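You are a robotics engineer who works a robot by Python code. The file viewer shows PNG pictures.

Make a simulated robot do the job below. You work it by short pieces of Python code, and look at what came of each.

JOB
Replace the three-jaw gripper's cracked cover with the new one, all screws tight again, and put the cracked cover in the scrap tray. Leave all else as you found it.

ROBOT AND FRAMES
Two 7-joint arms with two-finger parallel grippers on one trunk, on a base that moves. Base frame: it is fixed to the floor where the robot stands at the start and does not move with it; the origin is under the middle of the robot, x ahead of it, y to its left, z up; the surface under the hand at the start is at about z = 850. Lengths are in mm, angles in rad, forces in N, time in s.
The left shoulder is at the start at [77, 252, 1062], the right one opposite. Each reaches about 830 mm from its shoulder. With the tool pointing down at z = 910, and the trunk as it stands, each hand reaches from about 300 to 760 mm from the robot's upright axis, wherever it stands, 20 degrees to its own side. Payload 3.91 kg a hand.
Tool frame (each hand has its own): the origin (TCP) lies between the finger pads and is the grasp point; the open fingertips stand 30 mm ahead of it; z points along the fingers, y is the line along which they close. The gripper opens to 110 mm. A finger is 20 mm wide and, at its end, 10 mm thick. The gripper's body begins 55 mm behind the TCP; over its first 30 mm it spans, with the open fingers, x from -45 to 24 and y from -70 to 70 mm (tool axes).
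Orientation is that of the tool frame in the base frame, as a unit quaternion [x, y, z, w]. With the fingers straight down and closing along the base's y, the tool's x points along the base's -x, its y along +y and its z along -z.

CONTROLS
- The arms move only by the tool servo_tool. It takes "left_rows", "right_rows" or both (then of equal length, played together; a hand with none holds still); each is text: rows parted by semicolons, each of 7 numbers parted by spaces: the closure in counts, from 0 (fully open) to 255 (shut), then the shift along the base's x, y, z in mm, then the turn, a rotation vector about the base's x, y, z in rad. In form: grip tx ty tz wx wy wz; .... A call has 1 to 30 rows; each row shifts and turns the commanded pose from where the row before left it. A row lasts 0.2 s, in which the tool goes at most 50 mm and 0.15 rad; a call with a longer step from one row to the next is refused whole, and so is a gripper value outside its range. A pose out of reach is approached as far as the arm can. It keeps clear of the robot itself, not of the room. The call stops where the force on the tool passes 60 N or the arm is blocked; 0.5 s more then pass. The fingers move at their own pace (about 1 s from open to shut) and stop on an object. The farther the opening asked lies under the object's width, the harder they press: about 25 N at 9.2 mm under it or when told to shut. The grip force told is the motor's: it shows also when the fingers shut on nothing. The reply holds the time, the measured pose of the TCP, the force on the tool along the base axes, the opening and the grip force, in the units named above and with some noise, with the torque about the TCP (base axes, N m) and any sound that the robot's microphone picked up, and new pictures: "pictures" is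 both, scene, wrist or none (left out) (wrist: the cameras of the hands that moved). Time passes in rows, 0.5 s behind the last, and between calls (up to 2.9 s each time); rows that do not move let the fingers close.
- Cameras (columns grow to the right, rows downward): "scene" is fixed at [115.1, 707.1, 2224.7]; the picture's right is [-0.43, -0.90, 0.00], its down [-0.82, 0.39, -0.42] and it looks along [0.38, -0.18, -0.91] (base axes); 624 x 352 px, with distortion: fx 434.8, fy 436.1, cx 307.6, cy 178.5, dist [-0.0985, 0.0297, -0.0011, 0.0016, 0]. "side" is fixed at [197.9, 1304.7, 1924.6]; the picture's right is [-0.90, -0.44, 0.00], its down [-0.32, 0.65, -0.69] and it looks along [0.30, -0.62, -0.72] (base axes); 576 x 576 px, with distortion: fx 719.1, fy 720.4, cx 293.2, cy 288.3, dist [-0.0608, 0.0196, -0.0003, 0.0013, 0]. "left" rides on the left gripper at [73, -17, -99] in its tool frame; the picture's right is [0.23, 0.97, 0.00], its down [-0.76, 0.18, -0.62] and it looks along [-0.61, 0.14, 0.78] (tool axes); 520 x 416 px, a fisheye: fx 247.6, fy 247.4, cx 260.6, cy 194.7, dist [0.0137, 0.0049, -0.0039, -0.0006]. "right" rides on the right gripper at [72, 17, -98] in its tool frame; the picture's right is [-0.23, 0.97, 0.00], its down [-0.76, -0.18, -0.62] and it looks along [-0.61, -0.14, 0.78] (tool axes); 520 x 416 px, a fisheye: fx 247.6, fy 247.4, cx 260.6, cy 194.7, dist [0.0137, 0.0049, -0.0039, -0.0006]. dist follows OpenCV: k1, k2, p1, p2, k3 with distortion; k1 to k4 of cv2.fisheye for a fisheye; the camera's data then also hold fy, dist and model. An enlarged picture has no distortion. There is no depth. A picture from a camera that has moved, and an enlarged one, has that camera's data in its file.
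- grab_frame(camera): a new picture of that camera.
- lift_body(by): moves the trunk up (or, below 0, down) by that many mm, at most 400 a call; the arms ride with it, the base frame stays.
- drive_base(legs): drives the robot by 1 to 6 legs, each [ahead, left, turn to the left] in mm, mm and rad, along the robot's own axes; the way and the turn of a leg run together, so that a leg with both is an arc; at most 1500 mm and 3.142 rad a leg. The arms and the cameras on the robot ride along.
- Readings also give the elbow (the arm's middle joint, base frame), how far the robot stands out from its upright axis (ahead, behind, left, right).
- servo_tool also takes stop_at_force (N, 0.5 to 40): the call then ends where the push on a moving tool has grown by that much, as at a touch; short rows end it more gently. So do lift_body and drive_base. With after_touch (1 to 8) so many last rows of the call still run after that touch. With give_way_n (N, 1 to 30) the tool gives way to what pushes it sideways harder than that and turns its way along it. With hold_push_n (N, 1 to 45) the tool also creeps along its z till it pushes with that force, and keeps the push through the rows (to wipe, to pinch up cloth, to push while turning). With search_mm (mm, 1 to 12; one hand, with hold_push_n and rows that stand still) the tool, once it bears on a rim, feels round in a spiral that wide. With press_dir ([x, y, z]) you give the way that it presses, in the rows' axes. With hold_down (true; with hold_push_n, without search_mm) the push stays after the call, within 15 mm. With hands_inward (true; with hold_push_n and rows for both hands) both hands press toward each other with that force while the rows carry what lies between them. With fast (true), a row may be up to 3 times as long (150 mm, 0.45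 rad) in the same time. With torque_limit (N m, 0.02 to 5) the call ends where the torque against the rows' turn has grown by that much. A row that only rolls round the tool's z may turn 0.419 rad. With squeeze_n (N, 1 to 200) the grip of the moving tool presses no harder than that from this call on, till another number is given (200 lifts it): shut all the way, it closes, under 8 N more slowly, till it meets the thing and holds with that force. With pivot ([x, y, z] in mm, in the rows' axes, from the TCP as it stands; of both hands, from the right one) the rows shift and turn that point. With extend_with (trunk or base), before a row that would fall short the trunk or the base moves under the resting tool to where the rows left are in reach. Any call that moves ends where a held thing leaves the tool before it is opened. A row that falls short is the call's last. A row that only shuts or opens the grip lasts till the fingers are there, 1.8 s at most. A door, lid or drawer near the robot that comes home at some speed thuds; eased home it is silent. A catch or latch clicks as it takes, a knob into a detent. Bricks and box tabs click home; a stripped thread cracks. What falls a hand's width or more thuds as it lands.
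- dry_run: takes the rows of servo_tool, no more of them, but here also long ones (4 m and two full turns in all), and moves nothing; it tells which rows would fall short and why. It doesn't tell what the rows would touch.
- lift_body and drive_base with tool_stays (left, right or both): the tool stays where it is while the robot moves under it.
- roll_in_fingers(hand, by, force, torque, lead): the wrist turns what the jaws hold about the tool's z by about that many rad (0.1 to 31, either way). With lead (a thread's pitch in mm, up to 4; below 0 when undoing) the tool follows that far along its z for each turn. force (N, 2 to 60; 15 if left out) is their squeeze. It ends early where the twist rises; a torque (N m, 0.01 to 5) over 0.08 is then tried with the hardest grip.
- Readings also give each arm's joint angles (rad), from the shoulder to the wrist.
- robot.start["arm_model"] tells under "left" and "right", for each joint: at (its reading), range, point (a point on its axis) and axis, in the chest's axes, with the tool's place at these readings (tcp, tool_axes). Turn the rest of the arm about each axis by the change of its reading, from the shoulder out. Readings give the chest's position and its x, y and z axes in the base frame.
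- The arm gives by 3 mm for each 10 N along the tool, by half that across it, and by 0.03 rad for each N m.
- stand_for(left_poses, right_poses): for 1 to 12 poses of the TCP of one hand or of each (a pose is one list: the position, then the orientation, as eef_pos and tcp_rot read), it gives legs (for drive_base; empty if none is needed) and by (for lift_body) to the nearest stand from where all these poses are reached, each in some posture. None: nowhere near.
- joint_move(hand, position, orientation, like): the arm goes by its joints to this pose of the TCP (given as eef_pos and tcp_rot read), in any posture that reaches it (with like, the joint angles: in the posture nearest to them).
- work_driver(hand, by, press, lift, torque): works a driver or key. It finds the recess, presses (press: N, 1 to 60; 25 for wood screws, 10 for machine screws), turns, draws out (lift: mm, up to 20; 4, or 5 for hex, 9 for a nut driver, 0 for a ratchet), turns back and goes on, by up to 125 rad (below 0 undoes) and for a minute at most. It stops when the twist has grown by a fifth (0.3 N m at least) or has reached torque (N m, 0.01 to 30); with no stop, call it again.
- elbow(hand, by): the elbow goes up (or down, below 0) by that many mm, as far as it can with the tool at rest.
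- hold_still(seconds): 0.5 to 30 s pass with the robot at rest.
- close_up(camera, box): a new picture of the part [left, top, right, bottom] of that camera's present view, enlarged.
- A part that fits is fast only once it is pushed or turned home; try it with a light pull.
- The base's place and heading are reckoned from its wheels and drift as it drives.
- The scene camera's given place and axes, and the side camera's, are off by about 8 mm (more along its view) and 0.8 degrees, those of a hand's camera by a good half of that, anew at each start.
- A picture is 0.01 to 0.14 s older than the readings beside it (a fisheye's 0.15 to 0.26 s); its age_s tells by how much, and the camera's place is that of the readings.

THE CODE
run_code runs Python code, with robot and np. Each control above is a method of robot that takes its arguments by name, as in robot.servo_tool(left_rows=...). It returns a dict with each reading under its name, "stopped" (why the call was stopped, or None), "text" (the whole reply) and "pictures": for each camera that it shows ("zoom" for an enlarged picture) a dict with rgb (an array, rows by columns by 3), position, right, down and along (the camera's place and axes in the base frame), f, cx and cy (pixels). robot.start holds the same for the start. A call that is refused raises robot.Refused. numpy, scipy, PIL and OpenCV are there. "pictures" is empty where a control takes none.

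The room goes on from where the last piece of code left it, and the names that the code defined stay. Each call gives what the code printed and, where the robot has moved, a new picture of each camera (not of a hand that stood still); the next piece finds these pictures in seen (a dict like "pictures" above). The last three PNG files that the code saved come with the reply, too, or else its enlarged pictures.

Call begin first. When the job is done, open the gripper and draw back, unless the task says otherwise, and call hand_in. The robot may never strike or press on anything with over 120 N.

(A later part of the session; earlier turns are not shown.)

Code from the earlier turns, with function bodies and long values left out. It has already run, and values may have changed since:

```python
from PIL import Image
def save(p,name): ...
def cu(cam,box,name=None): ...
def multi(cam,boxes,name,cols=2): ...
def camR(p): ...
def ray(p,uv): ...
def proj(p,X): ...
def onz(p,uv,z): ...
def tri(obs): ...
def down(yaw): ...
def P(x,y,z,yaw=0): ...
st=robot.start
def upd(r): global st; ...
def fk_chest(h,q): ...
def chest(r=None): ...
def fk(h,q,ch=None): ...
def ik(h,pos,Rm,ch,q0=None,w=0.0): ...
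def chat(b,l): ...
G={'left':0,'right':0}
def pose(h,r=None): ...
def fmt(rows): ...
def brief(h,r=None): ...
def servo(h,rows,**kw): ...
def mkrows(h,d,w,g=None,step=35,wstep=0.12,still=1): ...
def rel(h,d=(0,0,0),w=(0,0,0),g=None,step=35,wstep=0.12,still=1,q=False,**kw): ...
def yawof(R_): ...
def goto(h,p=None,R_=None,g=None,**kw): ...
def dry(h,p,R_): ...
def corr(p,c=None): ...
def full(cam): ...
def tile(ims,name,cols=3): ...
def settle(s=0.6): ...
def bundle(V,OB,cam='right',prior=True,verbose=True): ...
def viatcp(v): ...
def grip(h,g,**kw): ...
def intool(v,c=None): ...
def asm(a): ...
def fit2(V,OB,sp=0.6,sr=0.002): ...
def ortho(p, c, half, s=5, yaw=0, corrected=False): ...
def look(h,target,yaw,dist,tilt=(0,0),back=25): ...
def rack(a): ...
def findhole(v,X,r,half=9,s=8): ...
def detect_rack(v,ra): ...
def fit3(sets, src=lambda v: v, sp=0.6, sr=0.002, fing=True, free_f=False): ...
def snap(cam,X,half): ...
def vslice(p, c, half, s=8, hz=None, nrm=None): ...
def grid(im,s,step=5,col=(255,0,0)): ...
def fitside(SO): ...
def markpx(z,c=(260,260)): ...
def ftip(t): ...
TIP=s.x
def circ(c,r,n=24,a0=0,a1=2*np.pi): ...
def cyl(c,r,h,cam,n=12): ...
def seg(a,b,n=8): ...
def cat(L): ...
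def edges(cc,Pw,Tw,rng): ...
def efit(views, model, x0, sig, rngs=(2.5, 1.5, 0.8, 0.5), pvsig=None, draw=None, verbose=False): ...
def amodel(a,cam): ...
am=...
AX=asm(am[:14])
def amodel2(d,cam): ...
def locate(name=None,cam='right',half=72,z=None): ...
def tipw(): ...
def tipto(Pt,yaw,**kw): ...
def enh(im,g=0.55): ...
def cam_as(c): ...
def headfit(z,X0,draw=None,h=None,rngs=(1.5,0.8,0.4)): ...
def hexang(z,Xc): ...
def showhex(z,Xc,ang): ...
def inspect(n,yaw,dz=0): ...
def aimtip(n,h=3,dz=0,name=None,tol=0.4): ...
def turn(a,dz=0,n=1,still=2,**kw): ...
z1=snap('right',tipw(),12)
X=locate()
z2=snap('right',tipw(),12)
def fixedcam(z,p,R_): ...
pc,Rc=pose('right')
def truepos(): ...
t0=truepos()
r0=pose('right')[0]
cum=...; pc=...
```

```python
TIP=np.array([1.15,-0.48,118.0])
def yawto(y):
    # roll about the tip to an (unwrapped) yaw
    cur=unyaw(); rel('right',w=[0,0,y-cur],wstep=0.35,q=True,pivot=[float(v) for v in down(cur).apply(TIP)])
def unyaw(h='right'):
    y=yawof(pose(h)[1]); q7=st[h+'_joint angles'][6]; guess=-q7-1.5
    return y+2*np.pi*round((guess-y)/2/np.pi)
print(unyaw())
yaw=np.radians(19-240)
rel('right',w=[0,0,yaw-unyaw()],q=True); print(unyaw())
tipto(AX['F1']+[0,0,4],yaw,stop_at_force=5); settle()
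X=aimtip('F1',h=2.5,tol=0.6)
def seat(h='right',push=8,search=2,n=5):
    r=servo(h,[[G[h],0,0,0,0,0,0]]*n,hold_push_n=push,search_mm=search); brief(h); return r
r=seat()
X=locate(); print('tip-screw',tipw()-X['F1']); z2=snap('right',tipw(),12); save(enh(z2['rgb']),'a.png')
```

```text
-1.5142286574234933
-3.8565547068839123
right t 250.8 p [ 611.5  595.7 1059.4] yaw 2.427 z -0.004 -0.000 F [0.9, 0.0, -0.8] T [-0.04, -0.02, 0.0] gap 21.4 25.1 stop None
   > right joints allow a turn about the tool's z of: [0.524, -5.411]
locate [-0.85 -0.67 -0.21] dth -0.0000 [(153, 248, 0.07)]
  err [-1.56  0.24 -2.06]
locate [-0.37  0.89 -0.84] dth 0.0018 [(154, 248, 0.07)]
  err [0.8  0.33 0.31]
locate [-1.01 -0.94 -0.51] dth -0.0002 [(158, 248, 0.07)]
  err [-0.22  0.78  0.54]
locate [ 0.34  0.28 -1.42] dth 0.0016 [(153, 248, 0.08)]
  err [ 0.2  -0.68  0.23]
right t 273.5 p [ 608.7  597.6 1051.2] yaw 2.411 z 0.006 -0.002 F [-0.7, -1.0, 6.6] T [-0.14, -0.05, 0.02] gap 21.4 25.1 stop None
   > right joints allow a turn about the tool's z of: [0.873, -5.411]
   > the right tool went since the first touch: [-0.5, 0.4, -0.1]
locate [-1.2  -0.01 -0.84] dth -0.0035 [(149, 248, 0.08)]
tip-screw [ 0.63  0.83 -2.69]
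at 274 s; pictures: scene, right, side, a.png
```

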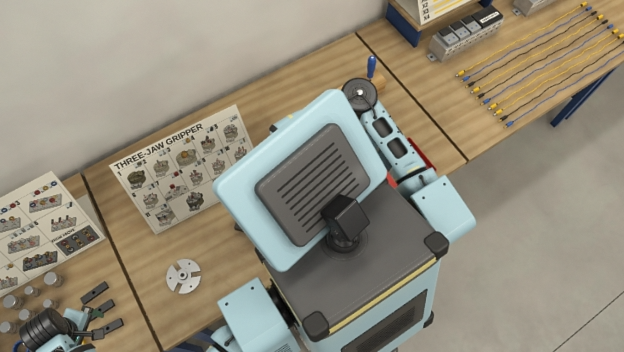

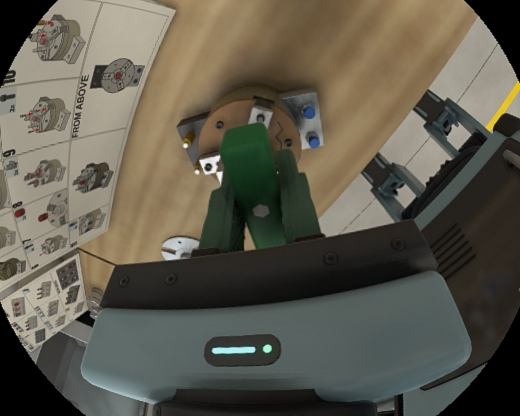

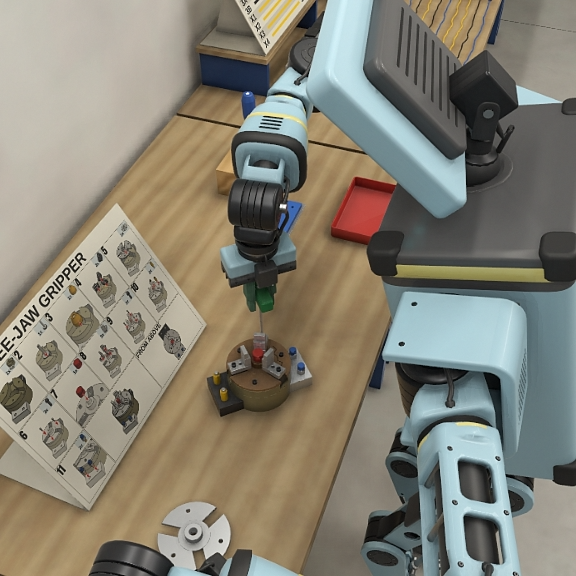

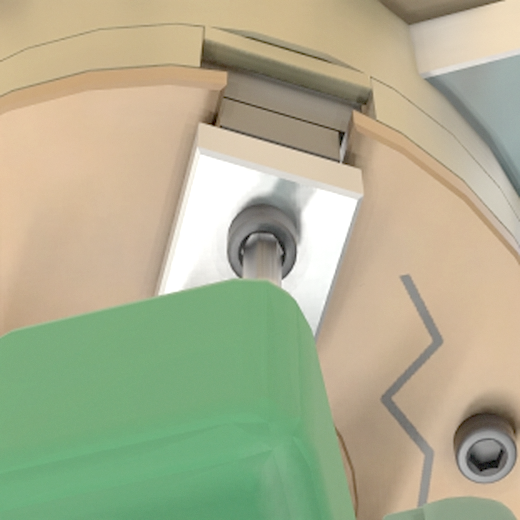

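```python
for i in range(14):
    r=turn(0.04)
    if abs(r['right_ft_torque'][2])>2.5: break
```

```text
yaw 2.463 z 1051.2 F [0.7, -1.3, 7.1] T [-0.15, -0.04, -0.01] gap 21.4 25.2  
yaw 2.499 z 1051.2 F [0.7, 0.0, 7.6] T [-0.12, -0.02, 0.0] gap 21.4 24.7  
yaw 2.542 z 1051.4 F [1.1, -0.1, 7.1] T [-0.02, -0.11, -0.01] gap 21.4 25.2  
yaw 2.584 z 1051.4 F [1.0, -0.5, 7.0] T [-0.03, -0.06, -0.01] gap 21.4 25.0  
yaw 2.618 z 1051.1 F [1.3, -0.5, 9.5] T [-0.03, -0.07, -0.03] gap 21.4 25.0  
yaw 2.663 z 1051.1 F [0.9, -0.8, 7.2] T [-0.02, -0.17, 0.01] gap 21.4 25.2  
yaw 2.700 z 1051.1 F [1.7, -0.7, 7.1] T [-0.01, -0.16, 0.0] gap 21.4 25.0  
yaw 2.747 z 1052.0 F [0.6, -1.1, 8.2] T [-0.1, -0.13, -0.02] gap 21.4 24.7  
yaw 2.780 z 1052.0 F [1.5, -1.0, 9.7] T [-0.16, -0.07, 0.01] gap 21.4 24.9  
yaw 2.818 z 1052.0 F [0.9, -1.2, 6.4] T [-0.14, -0.08, -0.02] gap 21.4 25.0  
yaw 2.861 z 1052.0 F [0.0, -0.7, 6.3] T [-0.06, -0.04, 0.0] gap 21.4 25.2  
yaw 2.899 z 1052.0 F [-0.9, 0.6, 10.2] T [-0.12, 0.0, -0.01] gap 21.4 25.0  
yaw 2.943 z 1051.5 F [-0.9, -0.5, 6.0] T [0.0, 0.05, 0.0] gap 21.4 25.4  
yaw 2.979 z 1051.5 F [-1.1, -0.8, 6.1] T [-0.04, 0.02, 0.0] gap 21.4 25.2
at 283 s; pictures: scene, right, side
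```

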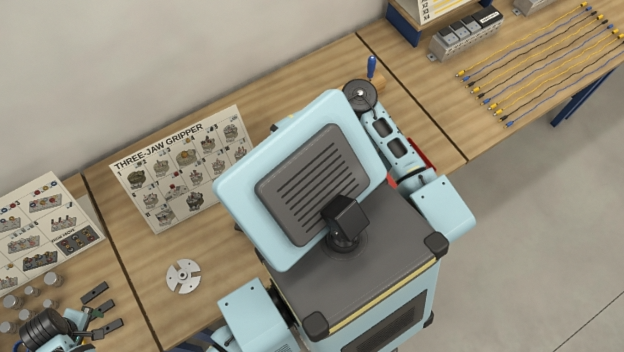

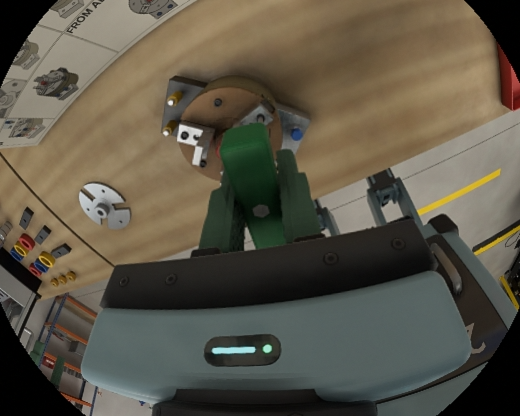

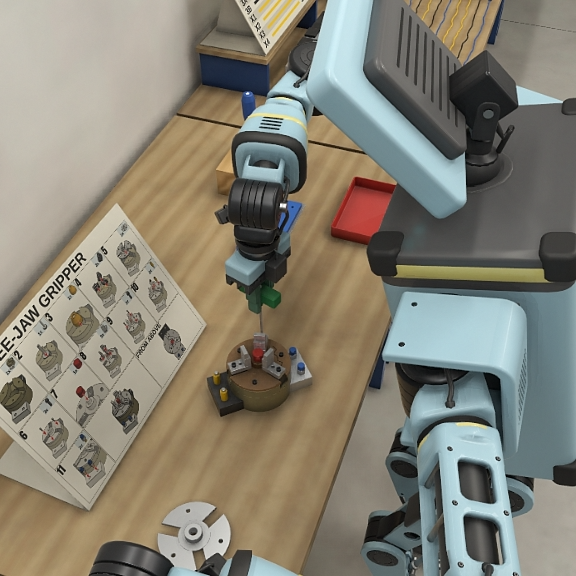

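```python
X=locate(); print('tip-screw',tipw()-X['F1']); z2=snap('right',tipw(),12)
y0=unyaw(); print('key yaw deg mod 60',np.degrees(y0)%60)
rel('right',[0,0,12],step=3); 
a1,im=inspect('F1',-2.6)
tile([enh(z2['rgb']),im],'a.png')
```

```text
locate [ 0.17  1.22 -0.19] dth 0.0029 [(143, 248, 0.1)]
tip-screw [ 0.03  0.87 -3.05]
key yaw deg mod 60 50.71066981408984
right t 284.5 p [ 609.1  596.5 1059.2] yaw 2.983 z 0.004 0.002 F [0.1, 1.3, -0.9] T [-0.03, 0.01, -0.02] gap 21.4 25.3 stop None
   > right joints allow a turn about the tool's z of: [1.047, -4.887]
locate [ 1.41 -0.04  0.23] dth 0.0017 [(202, 248, 0.11)]
F1 head off [0.13 0.01 0.  ] hex deg 4.0 0.09631906642798672
at 288 s; pictures: scene, right, side, a.png
```

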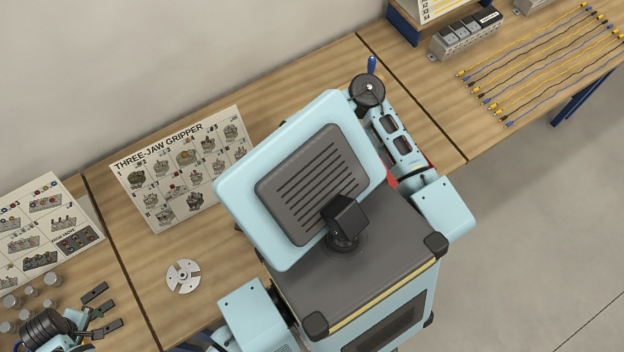

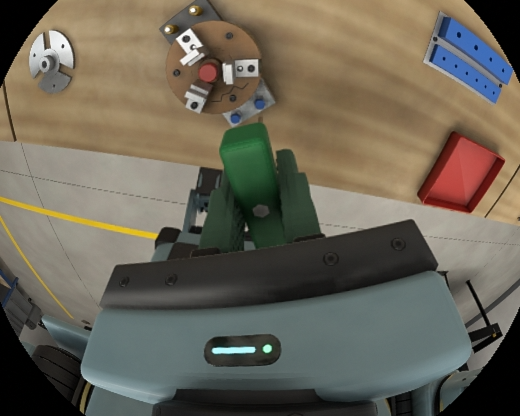

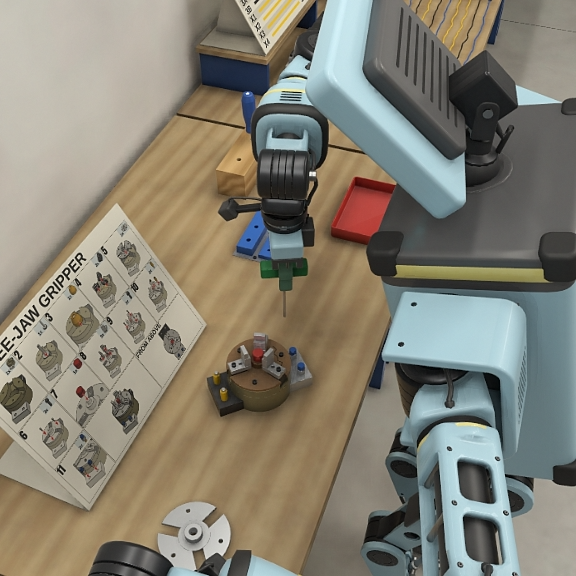

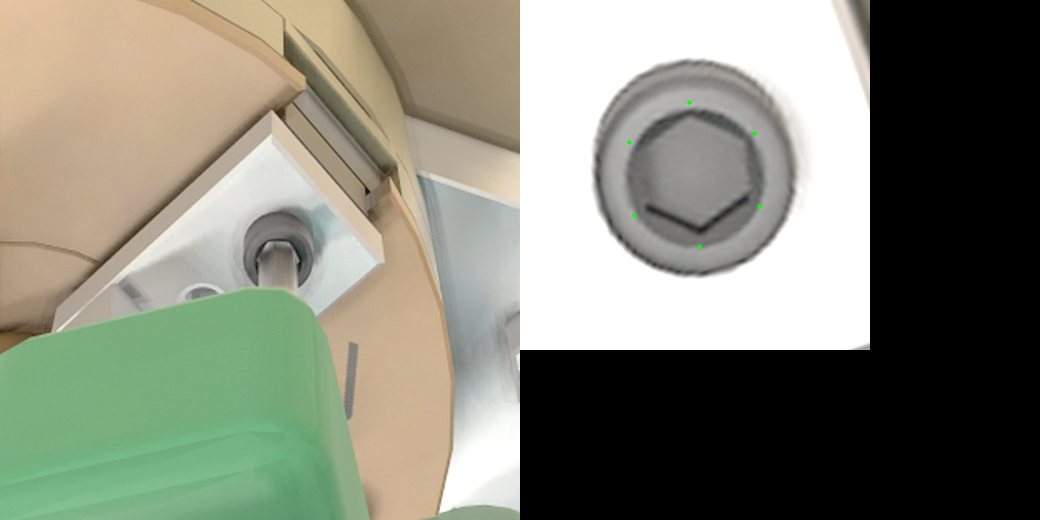

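```python
a2,im=inspect('F2',-1.8)
yaw=np.radians(19-180)
tipto(AX['F2']+[0,0,48],yaw,q=True); tipto(AX['F2']+[0,0,4],yaw,stop_at_force=5,q=True); settle()
X=aimtip('F2',h=2.5,tol=0.5)
s0=snap('side',AX['F2'],22)
r=rel('right',[0,0,-8],step=1,stop_at_force=5,still=0); settle(0.5); X=locate(); print('tip-screw',tipw()-X['F2'])
tile([im,enh(snap('right',tipw(),12)['rgb']),enh(s0['rgb']),enh(snap('side',AX['F2'],22)['rgb'])],'a.png',2)
```

```text
locate [-0.68  0.9   0.45] dth 0.0049 [(143, 248, 0.11)]
F2 head off [-0.04 -0.03  0.  ] hex deg 19.3 0.16108192127637738
locate [-0.51  0.44 -1.  ] dth 0.0013 [(137, 248, 0.08)]
  err [-0.66  0.47 -2.96]
locate [ 0.3  -0.64 -0.96] dth 0.0014 [(142, 248, 0.08)]
  err [ 0.54 -0.2   0.18]
locate [-0.13  0.58  0.26] dth 0.0017 [(139, 248, 0.08)]
  err [-0.4   0.23  0.41]
right t 299.0 p [ 626.1  672.  1054.5] yaw -2.806 z 0.004 0.001 F [-0.3, 0.3, 0.9] T [0.01, 0.01, 0.0] gap 21.4 25.0 stop stopped in row 5 (right hand): the force on the tool changed by as much as was asked; the commanded pose now lies on the row's line, as far along as the tool got
   > right joints allow a turn about the tool's z of: [1.571, -4.363]
   > stopped in row 5 (right hand): the force on the tool changed by as much as was asked; the commanded pose now lies on the row's line, as far along as the tool got
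locate [ 0.87  0.31 -0.64] dth 0.0016 [(144, 248, 0.07)]
tip-screw [ 0.49 -0.16  0.4 ]
at 299 s; pictures: scene, right, side, a.png
```

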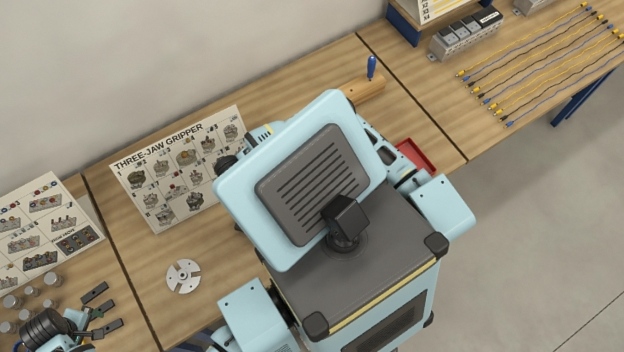

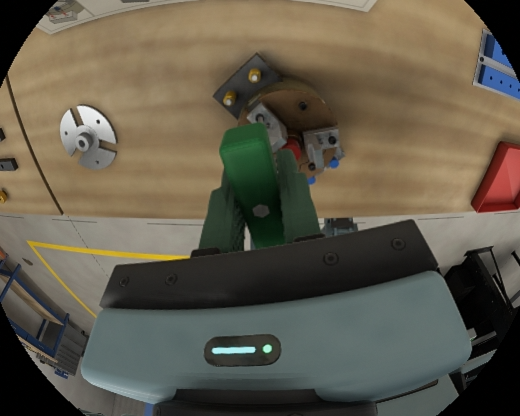

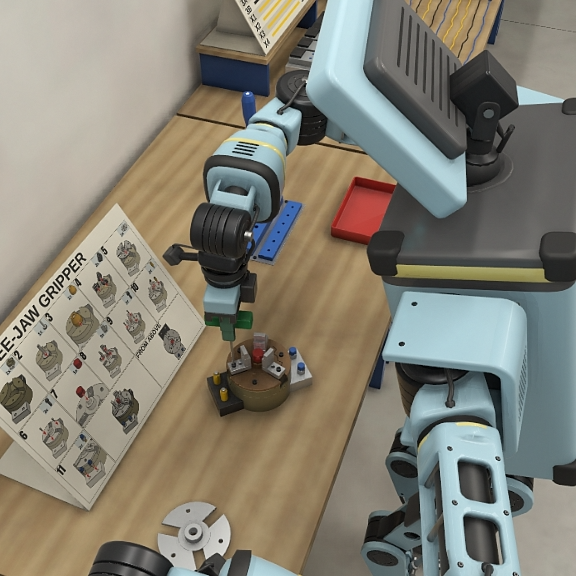

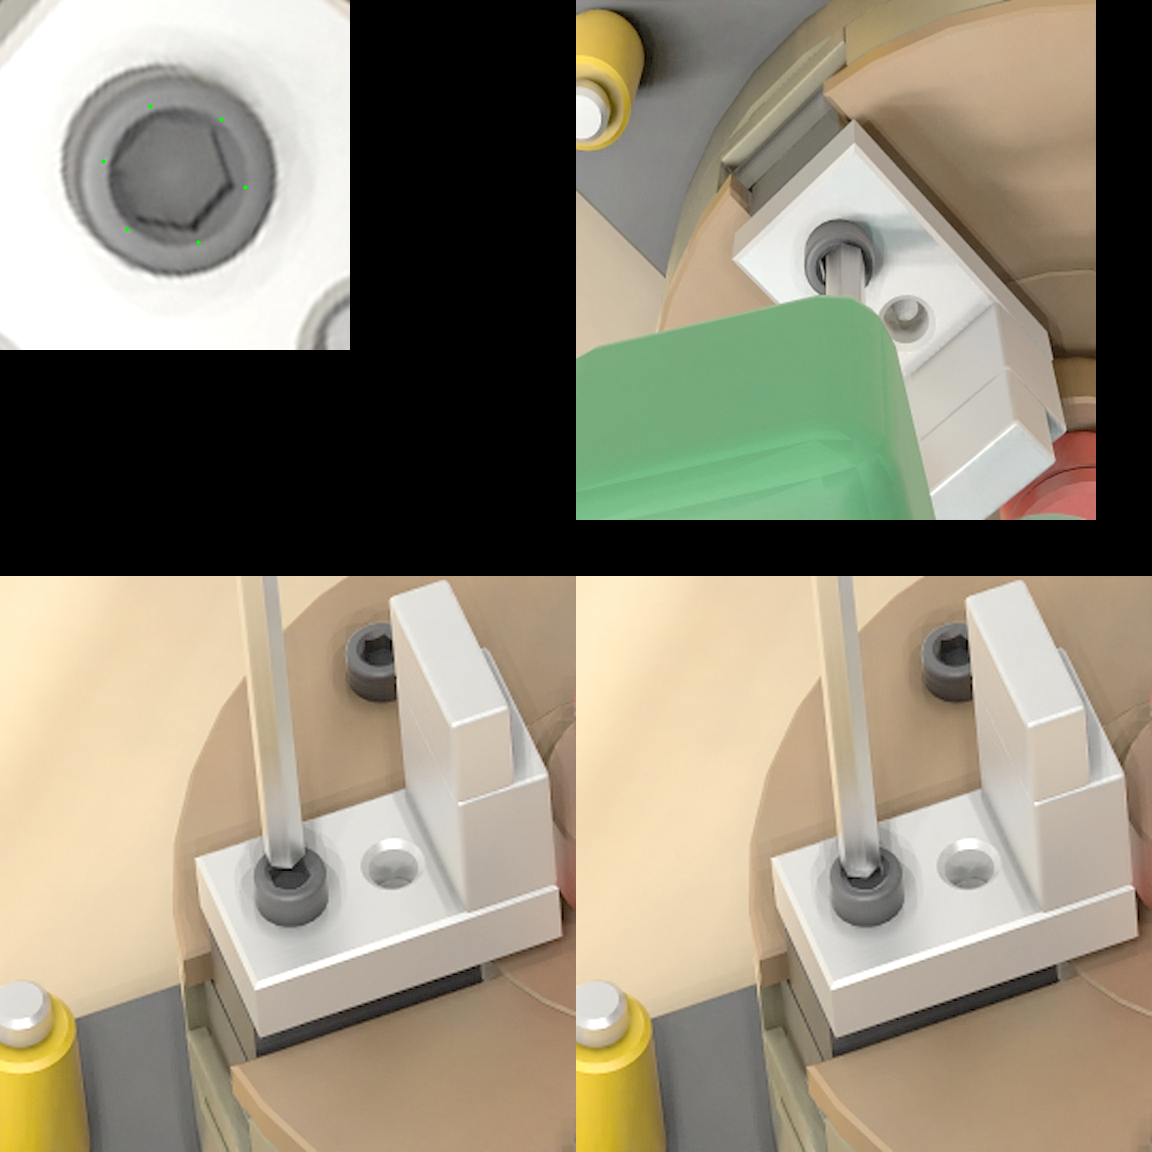

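```python
r=seat(search=1.5); X=locate(); print('tip-screw',tipw()-X['F2'])
tile([enh(snap('right',tipw(),12)['rgb']),enh(snap('side',AX['F2'],22)['rgb'])],'a.png',2)
```

```text
right t 316.5 p [ 626.1  674.5 1050.9] yaw -2.826 z -0.007 -0.007 F [2.6, -1.4, 6.4] T [-0.11, -0.28, 0.04] gap 21.4 25.0 stop None
   > right joints allow a turn about the tool's z of: [1.571, -4.363]
   > the right tool went since the first touch: [-0.1, 2.4, -3.1]
locate [ 0.67  0.76 -1.  ] dth -0.0032 [(142, 248, 0.08)]
tip-screw [-0.74  1.09 -2.86]
at 317 s; pictures: scene, right, side, a.png
```

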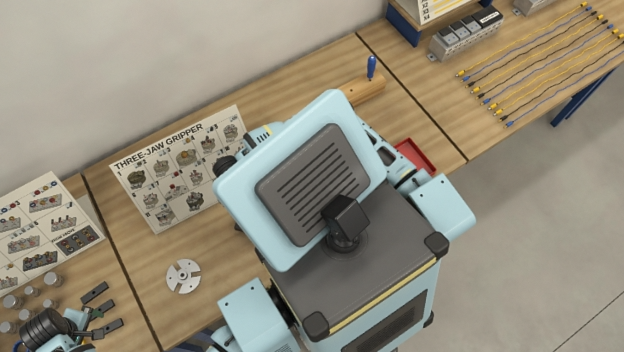

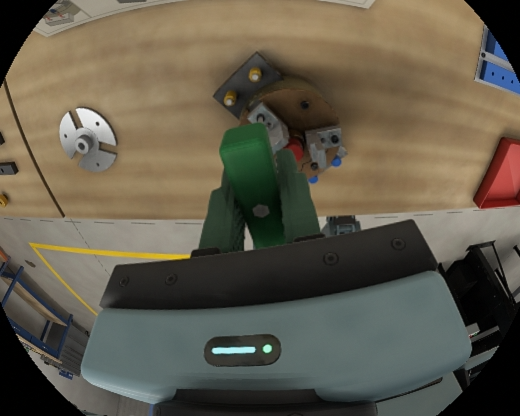

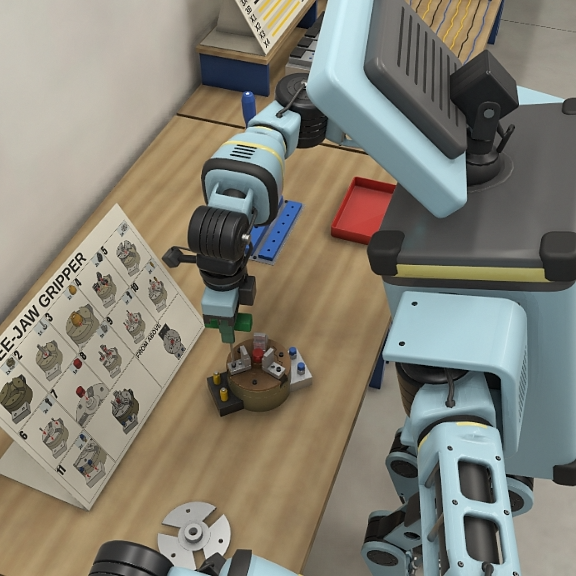

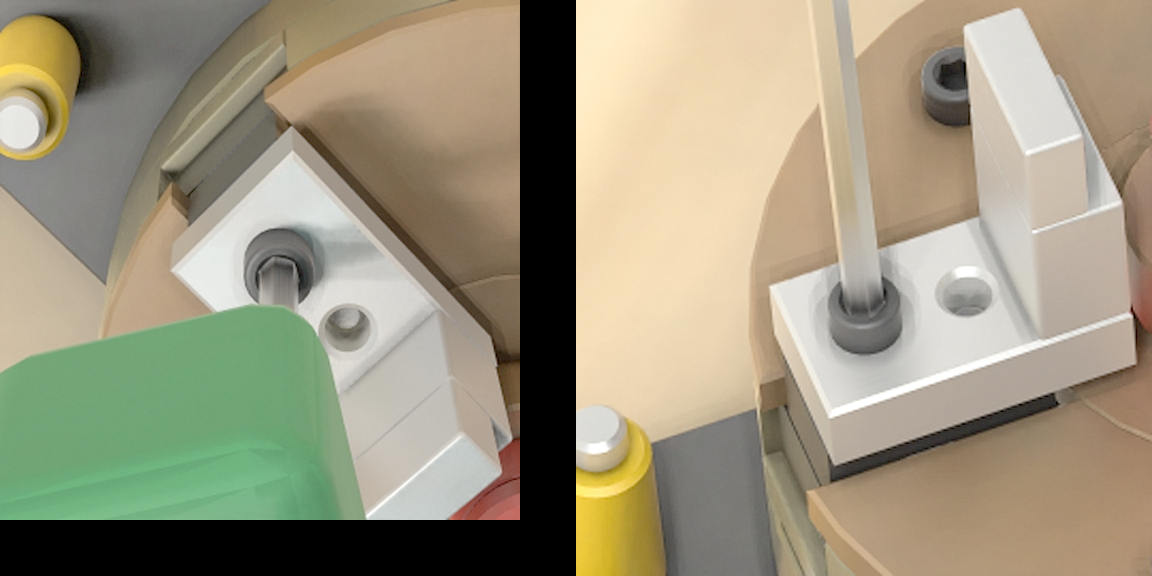

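```python
rel('right',[0.6,-0.5,0],still=2)
for i in range(30):
    r=turn(0.012,still=1)
    if abs(r['right_ft_torque'][2])>2.5: break
tile([enh(snap('right',tipw(),12)['rgb']),enh(snap('side',AX['F2'],22)['rgb'])],'a.png',2)
```

```text
right t 317.2 p [ 626.2  674.3 1050.9] yaw -2.808 z -0.007 -0.007 F [0.7, -0.6, 6.8] T [-0.09, -0.15, -0.03] gap 21.4 25.0 stop None
   > right joints allow a turn about the tool's z of: [1.571, -4.363]
yaw -2.798 z 1050.9 F [0.7, -1.4, 6.8] T [-0.08, -0.12, -0.03] gap 21.4 25.4  
yaw -2.786 z 1050.9 F [1.1, -0.3, 7.5] T [-0.11, -0.1, -0.02] gap 21.4 25.1  
yaw -2.778 z 1050.7 F [0.9, -1.1, 6.8] T [-0.12, -0.14, 0.0] gap 21.4 24.8  
yaw -2.757 z 1051.7 F [2.3, -1.2, 8.0] T [-0.1, -0.19, -0.01] gap 21.4 25.1  
yaw -2.751 z 1051.7 F [1.3, -0.8, 8.9] T [-0.17, -0.2, -0.03] gap 21.4 25.2  
yaw -2.735 z 1051.7 F [1.7, -1.3, 9.0] T [-0.17, -0.15, 0.0] gap 21.4 24.9  
yaw -2.727 z 1051.7 F [1.3, -0.9, 5.7] T [-0.14, -0.12, -0.01] gap 21.4 25.2  
yaw -2.712 z 1051.7 F [1.3, -1.2, 7.2] T [-0.13, -0.13, -0.02] gap 21.4 25.0  
yaw -2.700 z 1051.7 F [2.5, 0.0, 7.3] T [-0.13, -0.14, -0.03] gap 21.4 24.7  
yaw -2.688 z 1051.6 F [0.7, -2.5, 9.5] T [-0.15, -0.16, -0.01] gap 21.4 25.1  
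yaw -2.679 z 1051.6 F [0.6, -1.2, 8.3] T [-0.08, -0.03, 0.03] gap 21.4 25.3  
yaw -2.663 z 1051.6 F [0.7, -1.5, 6.9] T [-0.08, -0.05, -0.04] gap 21.4 25.2  
yaw -2.651 z 1051.6 F [1.1, -0.8, 7.2] T [-0.12, -0.08, -0.03] gap 21.4 24.9  
yaw -2.640 z 1051.6 F [0.7, -1.2, 7.0] T [-0.15, -0.14, -0.02] gap 21.4 25.1  
yaw -2.628 z 1051.3 F [0.3, -1.4, 6.6] T [-0.23, 0.01, -0.01] gap 21.4 24.9  
yaw -2.613 z 1051.3 F [0.8, -2.4, 10.2] T [-0.18, -0.14, -0.03] gap 21.4 24.6  
yaw -2.605 z 1051.3 F [0.8, -1.6, 9.5] T [-0.19, -0.14, 0.01] gap 21.4 25.3  
yaw -2.589 z 1051.7 F [1.2, -0.6, 7.7] T [-0.14, -0.05, -0.02] gap 21.4 24.9  
yaw -2.580 z 1051.7 F [1.4, -1.2, 8.8] T [-0.09, -0.09, -0.01] gap 21.4 24.9  
yaw -2.566 z 1051.7 F [0.2, -1.7, 8.0] T [-0.11, 0.01, -0.03] gap 21.4 24.8  
yaw -2.557 z 1050.9 F [-0.5, -1.4, 8.5] T [-0.11, -0.09, 0.01] gap 21.4 25.2  
yaw -2.540 z 1050.9 F [0.5, -0.8, 8.1] T [-0.1, -0.07, -0.02] gap 21.4 25.6  
yaw -2.534 z 1050.9 F [-0.2, -0.6, 8.8] T [-0.14, -0.13, -0.04] gap 21.4 25.5  
yaw -2.521 z 1050.9 F [0.4, -0.2, 5.7] T [-0.07, -0.04, -0.03] gap 21.4 24.8  
yaw -2.511 z 1050.9 F [-0.1, -0.7, 5.7] T [-0.11, -0.08, -0.01] gap 21.4 25.1  
yaw -2.494 z 1052.1 F [0.9, -1.4, 6.5] T [-0.09, -0.06, -0.03] gap 21.4 25.4  
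yaw -2.482 z 1050.7 F [1.6, -0.7, 8.6] T [-0.12, -0.09, 0.0] gap 21.4 25.3  
yaw -2.473 z 1051.9 F [0.4, -0.9, 6.1] T [-0.14, -0.05, -0.02] gap 21.4 25.1  
yaw -2.456 z 1051.7 F [1.0, -0.9, 8.7] T [-0.14, -0.11, -0.04] gap 21.4 25.0  
yaw -2.447 z 1051.7 F [1.2, -0.1, 9.0] T [-0.16, -0.08, -0.02] gap 21.4 24.8
at 333 s; pictures: scene, right, side, a.png
```

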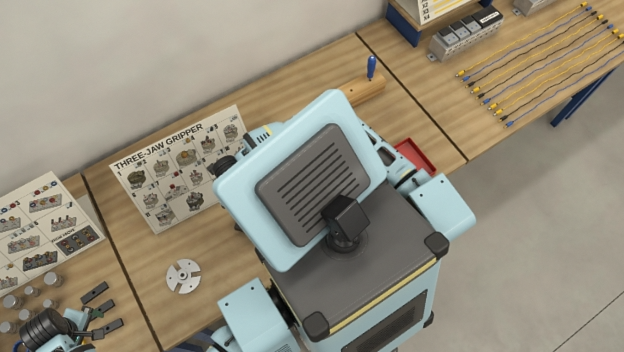

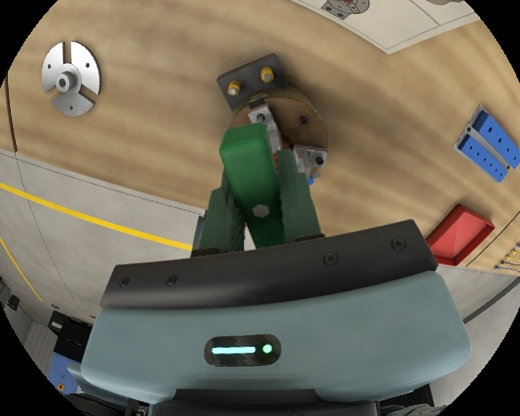

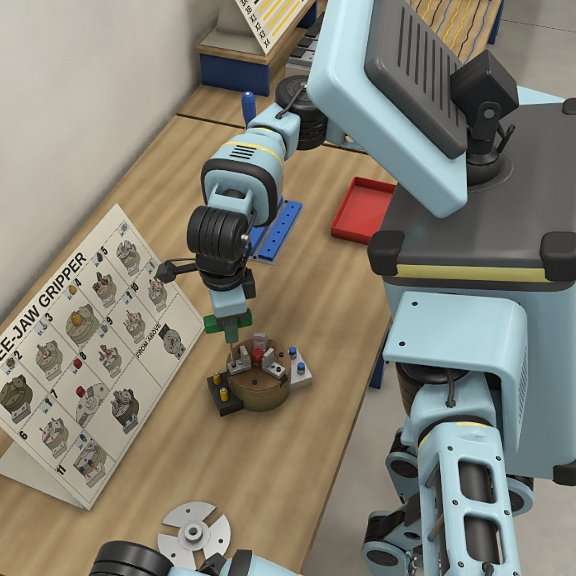

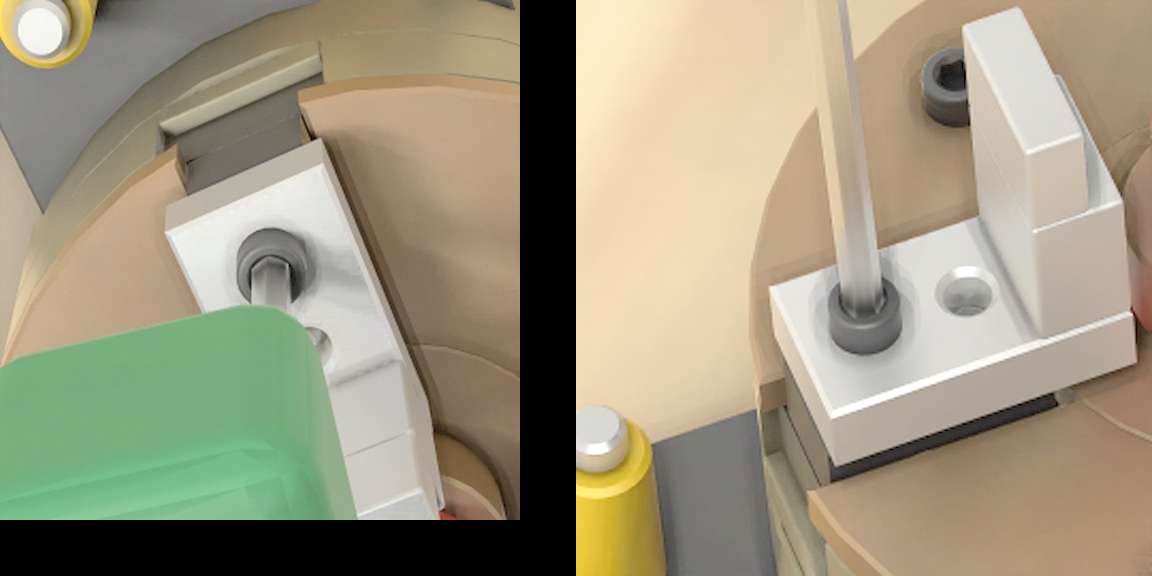

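```python
for i in range(32):
    r=turn(-0.06 if i<5 else -0.03,still=1)
    if abs(r['right_ft_torque'][2])>0.22: break
```

```text
yaw -2.501 z 1051.4 F [-0.4, -2.4, 6.7] T [-0.2, 0.01, 0.0] gap 21.4 25.1  
yaw -2.564 z 1051.4 F [0.5, -0.8, 8.2] T [-0.15, -0.03, 0.04] gap 21.4 24.4  
yaw -2.624 z 1051.4 F [0.8, -0.5, 9.0] T [-0.1, -0.07, 0.06] gap 21.4 24.9  
yaw -2.684 z 1051.4 F [0.3, -1.7, 6.7] T [-0.13, -0.06, -0.01] gap 21.4 24.2  
yaw -2.743 z 1051.4 F [1.5, -1.8, 8.9] T [-0.09, -0.12, 0.06] gap 21.4 24.9  
yaw -2.770 z 1051.4 F [0.8, -0.5, 7.0] T [-0.07, 0.0, 0.03] gap 21.4 24.9  
yaw -2.802 z 1051.4 F [0.6, -1.4, 9.4] T [-0.06, -0.08, 0.06] gap 21.4 24.9  
yaw -2.826 z 1051.4 F [1.7, -1.0, 7.1] T [-0.12, -0.14, 0.03] gap 21.4 24.8  
yaw -2.861 z 1051.4 F [1.3, -1.9, 7.2] T [-0.14, -0.16, 0.03] gap 21.4 24.6  
yaw -2.893 z 1051.0 F [2.3, -2.0, 7.6] T [-0.13, -0.2, -0.01] gap 21.4 24.9  
yaw -2.921 z 1051.0 F [1.3, -1.1, 8.8] T [-0.13, -0.15, 0.0] gap 21.4 25.0  
yaw -2.949 z 1051.0 F [0.3, -1.5, 7.0] T [-0.13, -0.17, 0.04] gap 21.4 25.8  
yaw -2.981 z 1051.2 F [0.6, -0.8, 7.1] T [-0.17, -0.2, 0.03] gap 21.4 24.6  
yaw -3.012 z 1051.4 F [0.7, -1.7, 8.8] T [-0.19, -0.17, 0.02] gap 21.4 25.7  
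yaw -3.038 z 1051.4 F [1.4, -0.8, 10.2] T [-0.14, -0.14, 0.06] gap 21.4 25.1  
yaw -3.074 z 1051.4 F [1.2, -1.5, 9.1] T [-0.15, -0.18, 0.05] gap 21.4 24.9  
yaw -3.102 z 1051.9 F [1.7, -2.0, 10.2] T [-0.25, -0.15, 0.02] gap 21.4 25.4  
yaw -3.134 z 1051.9 F [1.2, -2.0, 9.2] T [-0.22, -0.15, 0.03] gap 21.4 25.0  
yaw 3.124 z 1051.9 F [0.3, -2.0, 8.9] T [-0.27, -0.11, 0.05] gap 21.4 25.0  
yaw 3.090 z 1050.9 F [1.1, -2.6, 9.5] T [-0.27, -0.17, 0.07] gap 21.4 25.0  
yaw 3.066 z 1051.4 F [1.7, -2.8, 6.0] T [-0.24, -0.14, 0.02] gap 21.4 25.1  
yaw 3.028 z 1051.4 F [0.3, -2.3, 5.8] T [-0.28, -0.1, 0.03] gap 21.4 25.2  
yaw 2.999 z 1051.4 F [1.3, -2.2, 6.9] T [-0.25, -0.15, -0.02] gap 21.4 24.7  
yaw 2.969 z 1051.9 F [1.4, -2.0, 10.1] T [-0.26, -0.12, 0.04] gap 21.4 25.4  
yaw 2.941 z 1051.9 F [1.0, -2.5, 7.0] T [-0.28, -0.13, 0.04] gap 21.4 24.9  
yaw 2.909 z 1051.0 F [1.9, -1.9, 6.6] T [-0.21, -0.17, 0.04] gap 21.4 24.8  
yaw 2.881 z 1051.0 F [1.8, -1.8, 7.1] T [-0.25, -0.12, 0.04] gap 21.4 24.9  
yaw 2.853 z 1051.0 F [1.5, -2.7, 6.3] T [-0.26, -0.17, 0.07] gap 21.4 24.4  
yaw 2.824 z 1051.9 F [3.1, -2.6, 6.4] T [-0.32, -0.28, 0.03] gap 21.4 25.2  
yaw 2.788 z 1051.9 F [2.3, -2.4, 6.7] T [-0.28, -0.22, 0.04] gap 21.4 25.3  
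yaw 2.763 z 1051.9 F [2.1, -2.9, 9.1] T [-0.3, -0.23, 0.03] gap 21.4 24.9  
yaw 2.733 z 1051.9 F [1.4, -2.4, 8.1] T [-0.35, -0.24, 0.03] gap 21.4 25.1
at 351 s; pictures: scene, right, side
```

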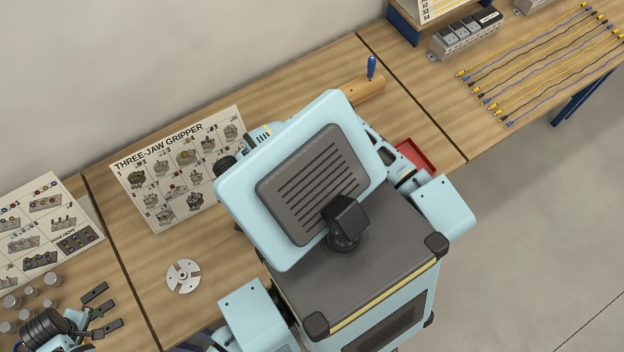

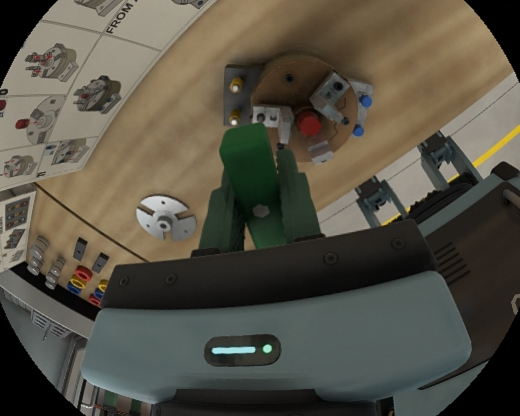

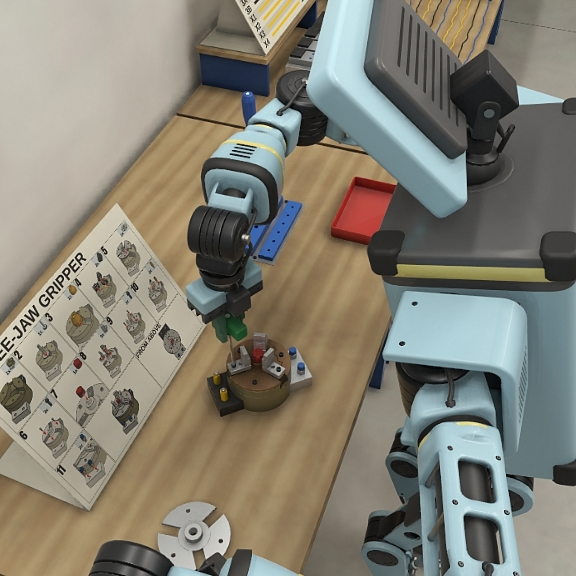

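```python
rel('right',[0.8,-1.0,0],still=2)
for i in range(12):
    r=turn(-0.06,still=1)
    if abs(r['right_ft_torque'][2])>0.2: break
brief('right')
tile([enh(snap('right',tipw(),12)['rgb']),enh(snap('side',AX['F2'],22)['rgb'])],'a.png',2)
```

```text
right t 351.7 p [ 625.4  674.6 1051. ] yaw 2.731 z -0.010 0.000 F [1.9, -1.3, 6.4] T [-0.19, -0.17, 0.0] gap 21.4 24.7 stop None
   > right joints allow a turn about the tool's z of: [0.873, -5.061]
yaw 2.674 z 1051.0 F [1.7, -0.9, 6.3] T [-0.11, -0.19, 0.01] gap 21.4 25.3  
yaw 2.611 z 1051.2 F [0.9, -1.8, 6.7] T [-0.23, -0.02, 0.02] gap 21.4 25.3  
yaw 2.551 z 1050.9 F [0.0, -2.2, 7.3] T [-0.22, -0.03, 0.03] gap 21.4 24.5  
yaw 2.492 z 1051.8 F [1.4, -3.1, 7.4] T [-0.27, -0.1, 0.0] gap 21.4 25.2  
yaw 2.430 z 1051.8 F [1.8, -2.4, 8.4] T [-0.3, -0.11, 0.02] gap 21.4 25.3  
yaw 2.364 z 1051.2 F [1.0, -2.1, 7.8] T [-0.28, -0.1, 0.03] gap 21.4 25.1  
yaw 2.312 z 1051.8 F [-0.9, -2.4, 7.7] T [-0.34, 0.01, 0.05] gap 21.4 24.8  
yaw 2.246 z 1051.4 F [1.7, -2.4, 10.3] T [-0.39, -0.05, -0.02] gap 21.4 25.1  
yaw 2.187 z 1051.4 F [0.5, -3.3, 7.3] T [-0.32, -0.07, 0.0] gap 21.4 24.2  
yaw 2.136 z 1051.1 F [1.6, -2.4, 7.8] T [-0.33, -0.08, 0.04] gap 21.4 24.3  
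yaw 2.069 z 1051.6 F [0.8, -2.4, 6.2] T [-0.34, -0.05, -0.01] gap 21.4 25.0  
yaw 2.008 z 1051.6 F [0.5, -3.0, 6.9] T [-0.3, -0.06, -0.02] gap 21.4 25.1  
right t 358.9 p [ 626.5  674.2 1051.6] yaw 2.008 z -0.005 0.010 F [0.5, -3.0, 6.9] T [-0.3, -0.06, -0.02] gap 21.4 25.1 stop None
   > right joints allow a turn about the tool's z of: [0.175, -5.76]
at 359 s; pictures: scene, right, side, a.png
```

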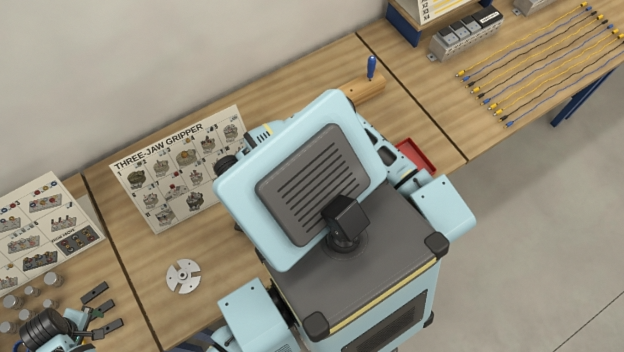

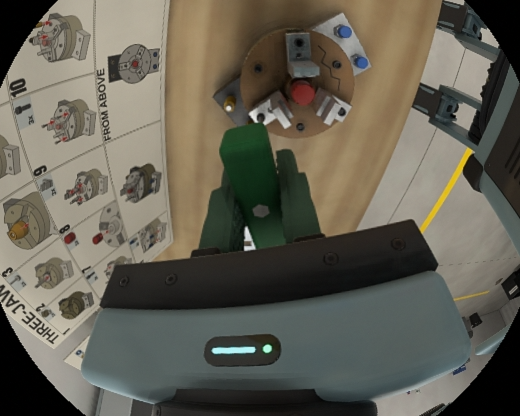

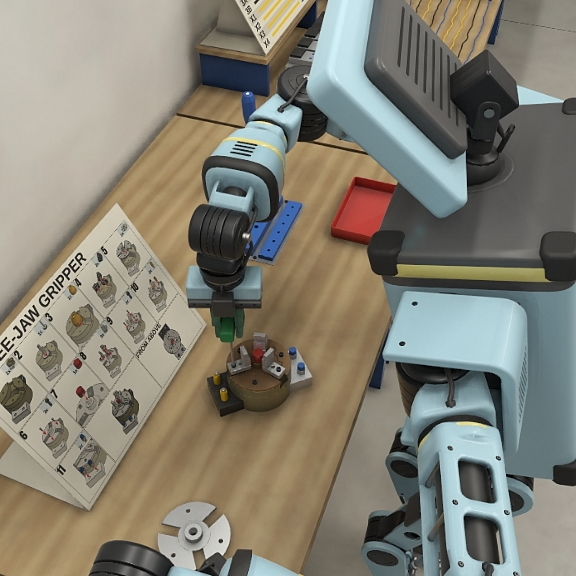

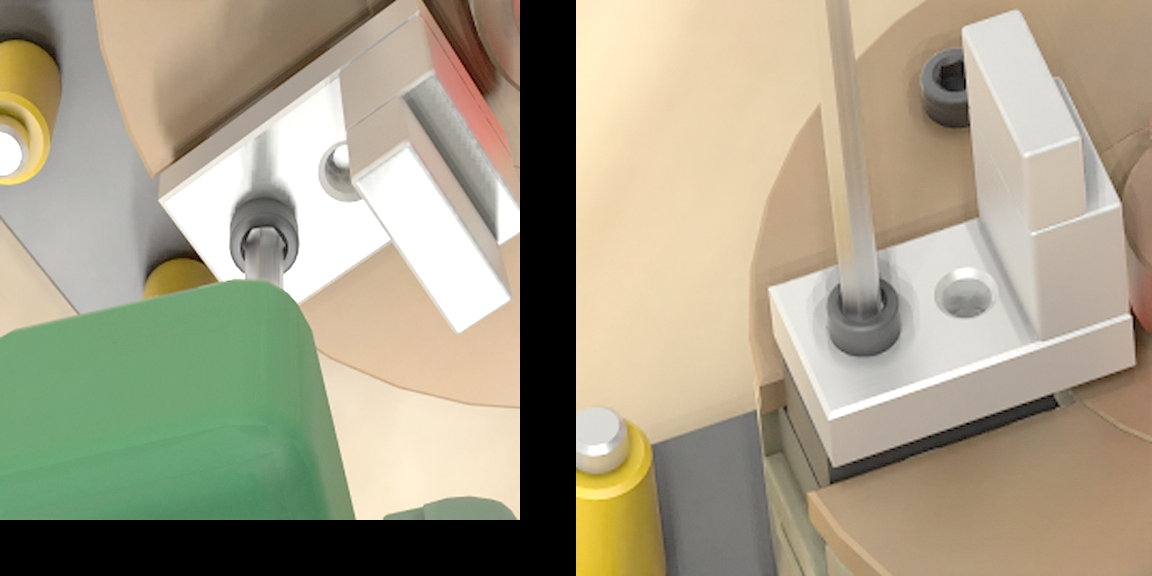

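```python
print(st['text'])
rel('right',[0,0,12],step=3); 
rel('right',[0,0,35],q=True); rel('right',w=[0,0,-1.8-unyaw()],q=True)
a2,im=inspect('F2',-1.8)
tile([im,enh(snap('side',AX['F2'],22)['rgb'])],'a.png')
```

```text
time_s: 358.9
left_eef_pos: [426.3, 1168.9, 1130.7]
left_tcp_rot: [-0.433, 0.902, 0.001, -0.001]
left_wrist_force: [0.5, 1.2, -0.6]
left_ft_torque: [0.0, 0.04, 0.04]
left_finger_gap: 109.9
left_finger_force: 0.1
left_joint angles: [1.614, 1.957, -1.129, 1.808, 1.71, -1.766, 0.667]
left_elbow: [143.4, 1071.6, 1257.8]
right_eef_pos: [626.5, 674.2, 1051.6]
right_tcp_rot: [0.844, -0.537, -0.005, -0.003]
right_wrist_force: [0.5, -3.0, 6.9]
right_ft_torque: [-0.3, -0.06, -0.02]
right_finger_gap: 21.4
right_finger_force: 25.1
right_joint angles: [2.007, -0.105, -1.672, 1.515, -1.405, 1.454, 2.85]
right_elbow: [643.8, 364.7, 1265.6]
right joints allow a turn about the tool's z of: [0.175, -5.76]
trunk travel left (down, up): [-476.0, 39.0]
robot x, y, heading: [267.1, 511.8, 0.115]
stands out: [439.0, 280.0, 691.0, 313.0]
chest position: [279.3, 512.9, 1227.3]
chest axes: [[0.9546, 0.1098, -0.277], [-0.1141, 0.9935, 0.0004], [0.2752, 0.0312, 0.9609]]
right t 360.0 p [ 625.7  675.1 1061.1] yaw 2.007 z -0.009 0.020 F [-0.6, -1.4, -1.1] T [0.03, 0.02, -0.03] gap 21.4 24.9 stop None
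   > right joints allow a turn about the tool's z of: [0.175, -5.76]
locate [ 0.77  0.47 -0.08] dth 0.0030 [(130, 248, 0.12)]
F2 head off [0.08 0.31 0.  ] hex deg 19.2 0.15076126547714633
at 368 s; pictures: scene, right, side, a.png
```

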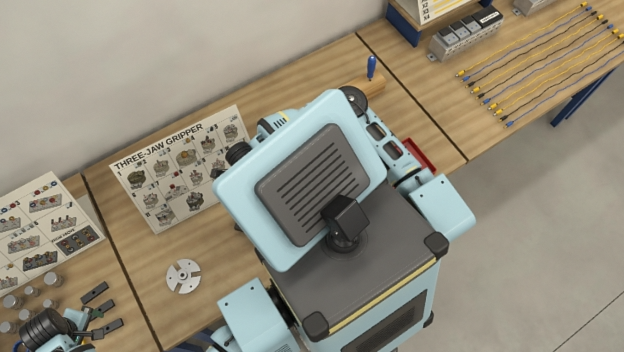

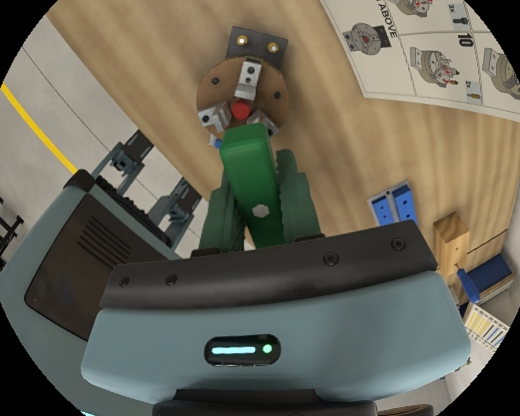

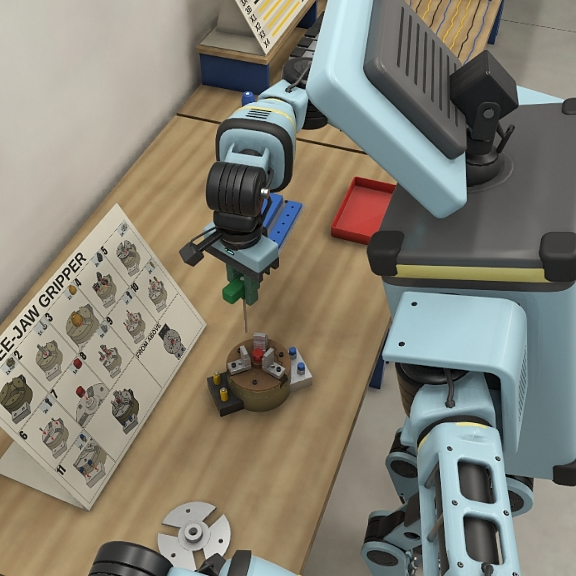

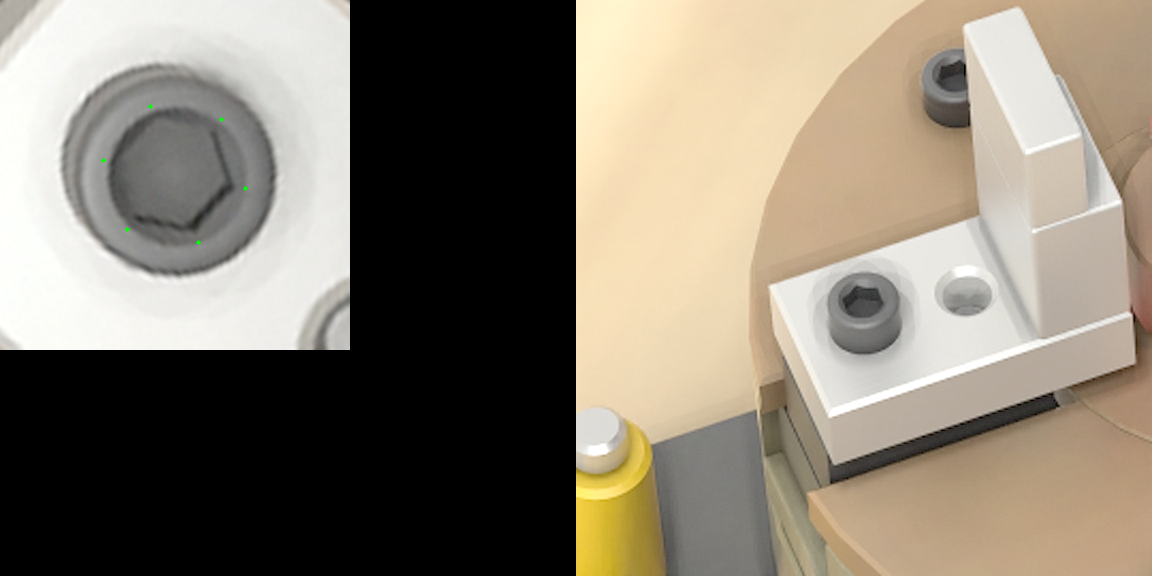

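```python
import os,glob,json
fs=sorted(glob.glob('*_zoom.png'),key=lambda s:int(s.split('_')[0])); print(len(fs),fs[-5:])
im=Image.open(fs[-2]); print(im.info)
```

```text
0 []
Traceback (most recent call last):
  File "code54", line 4, in <module>
    im=Image.open(fs[-2]); print(im.info)
                  ~~^^^^
IndexError: list index out of range
at 368 s; pictures: none, as the robot has not moved
```

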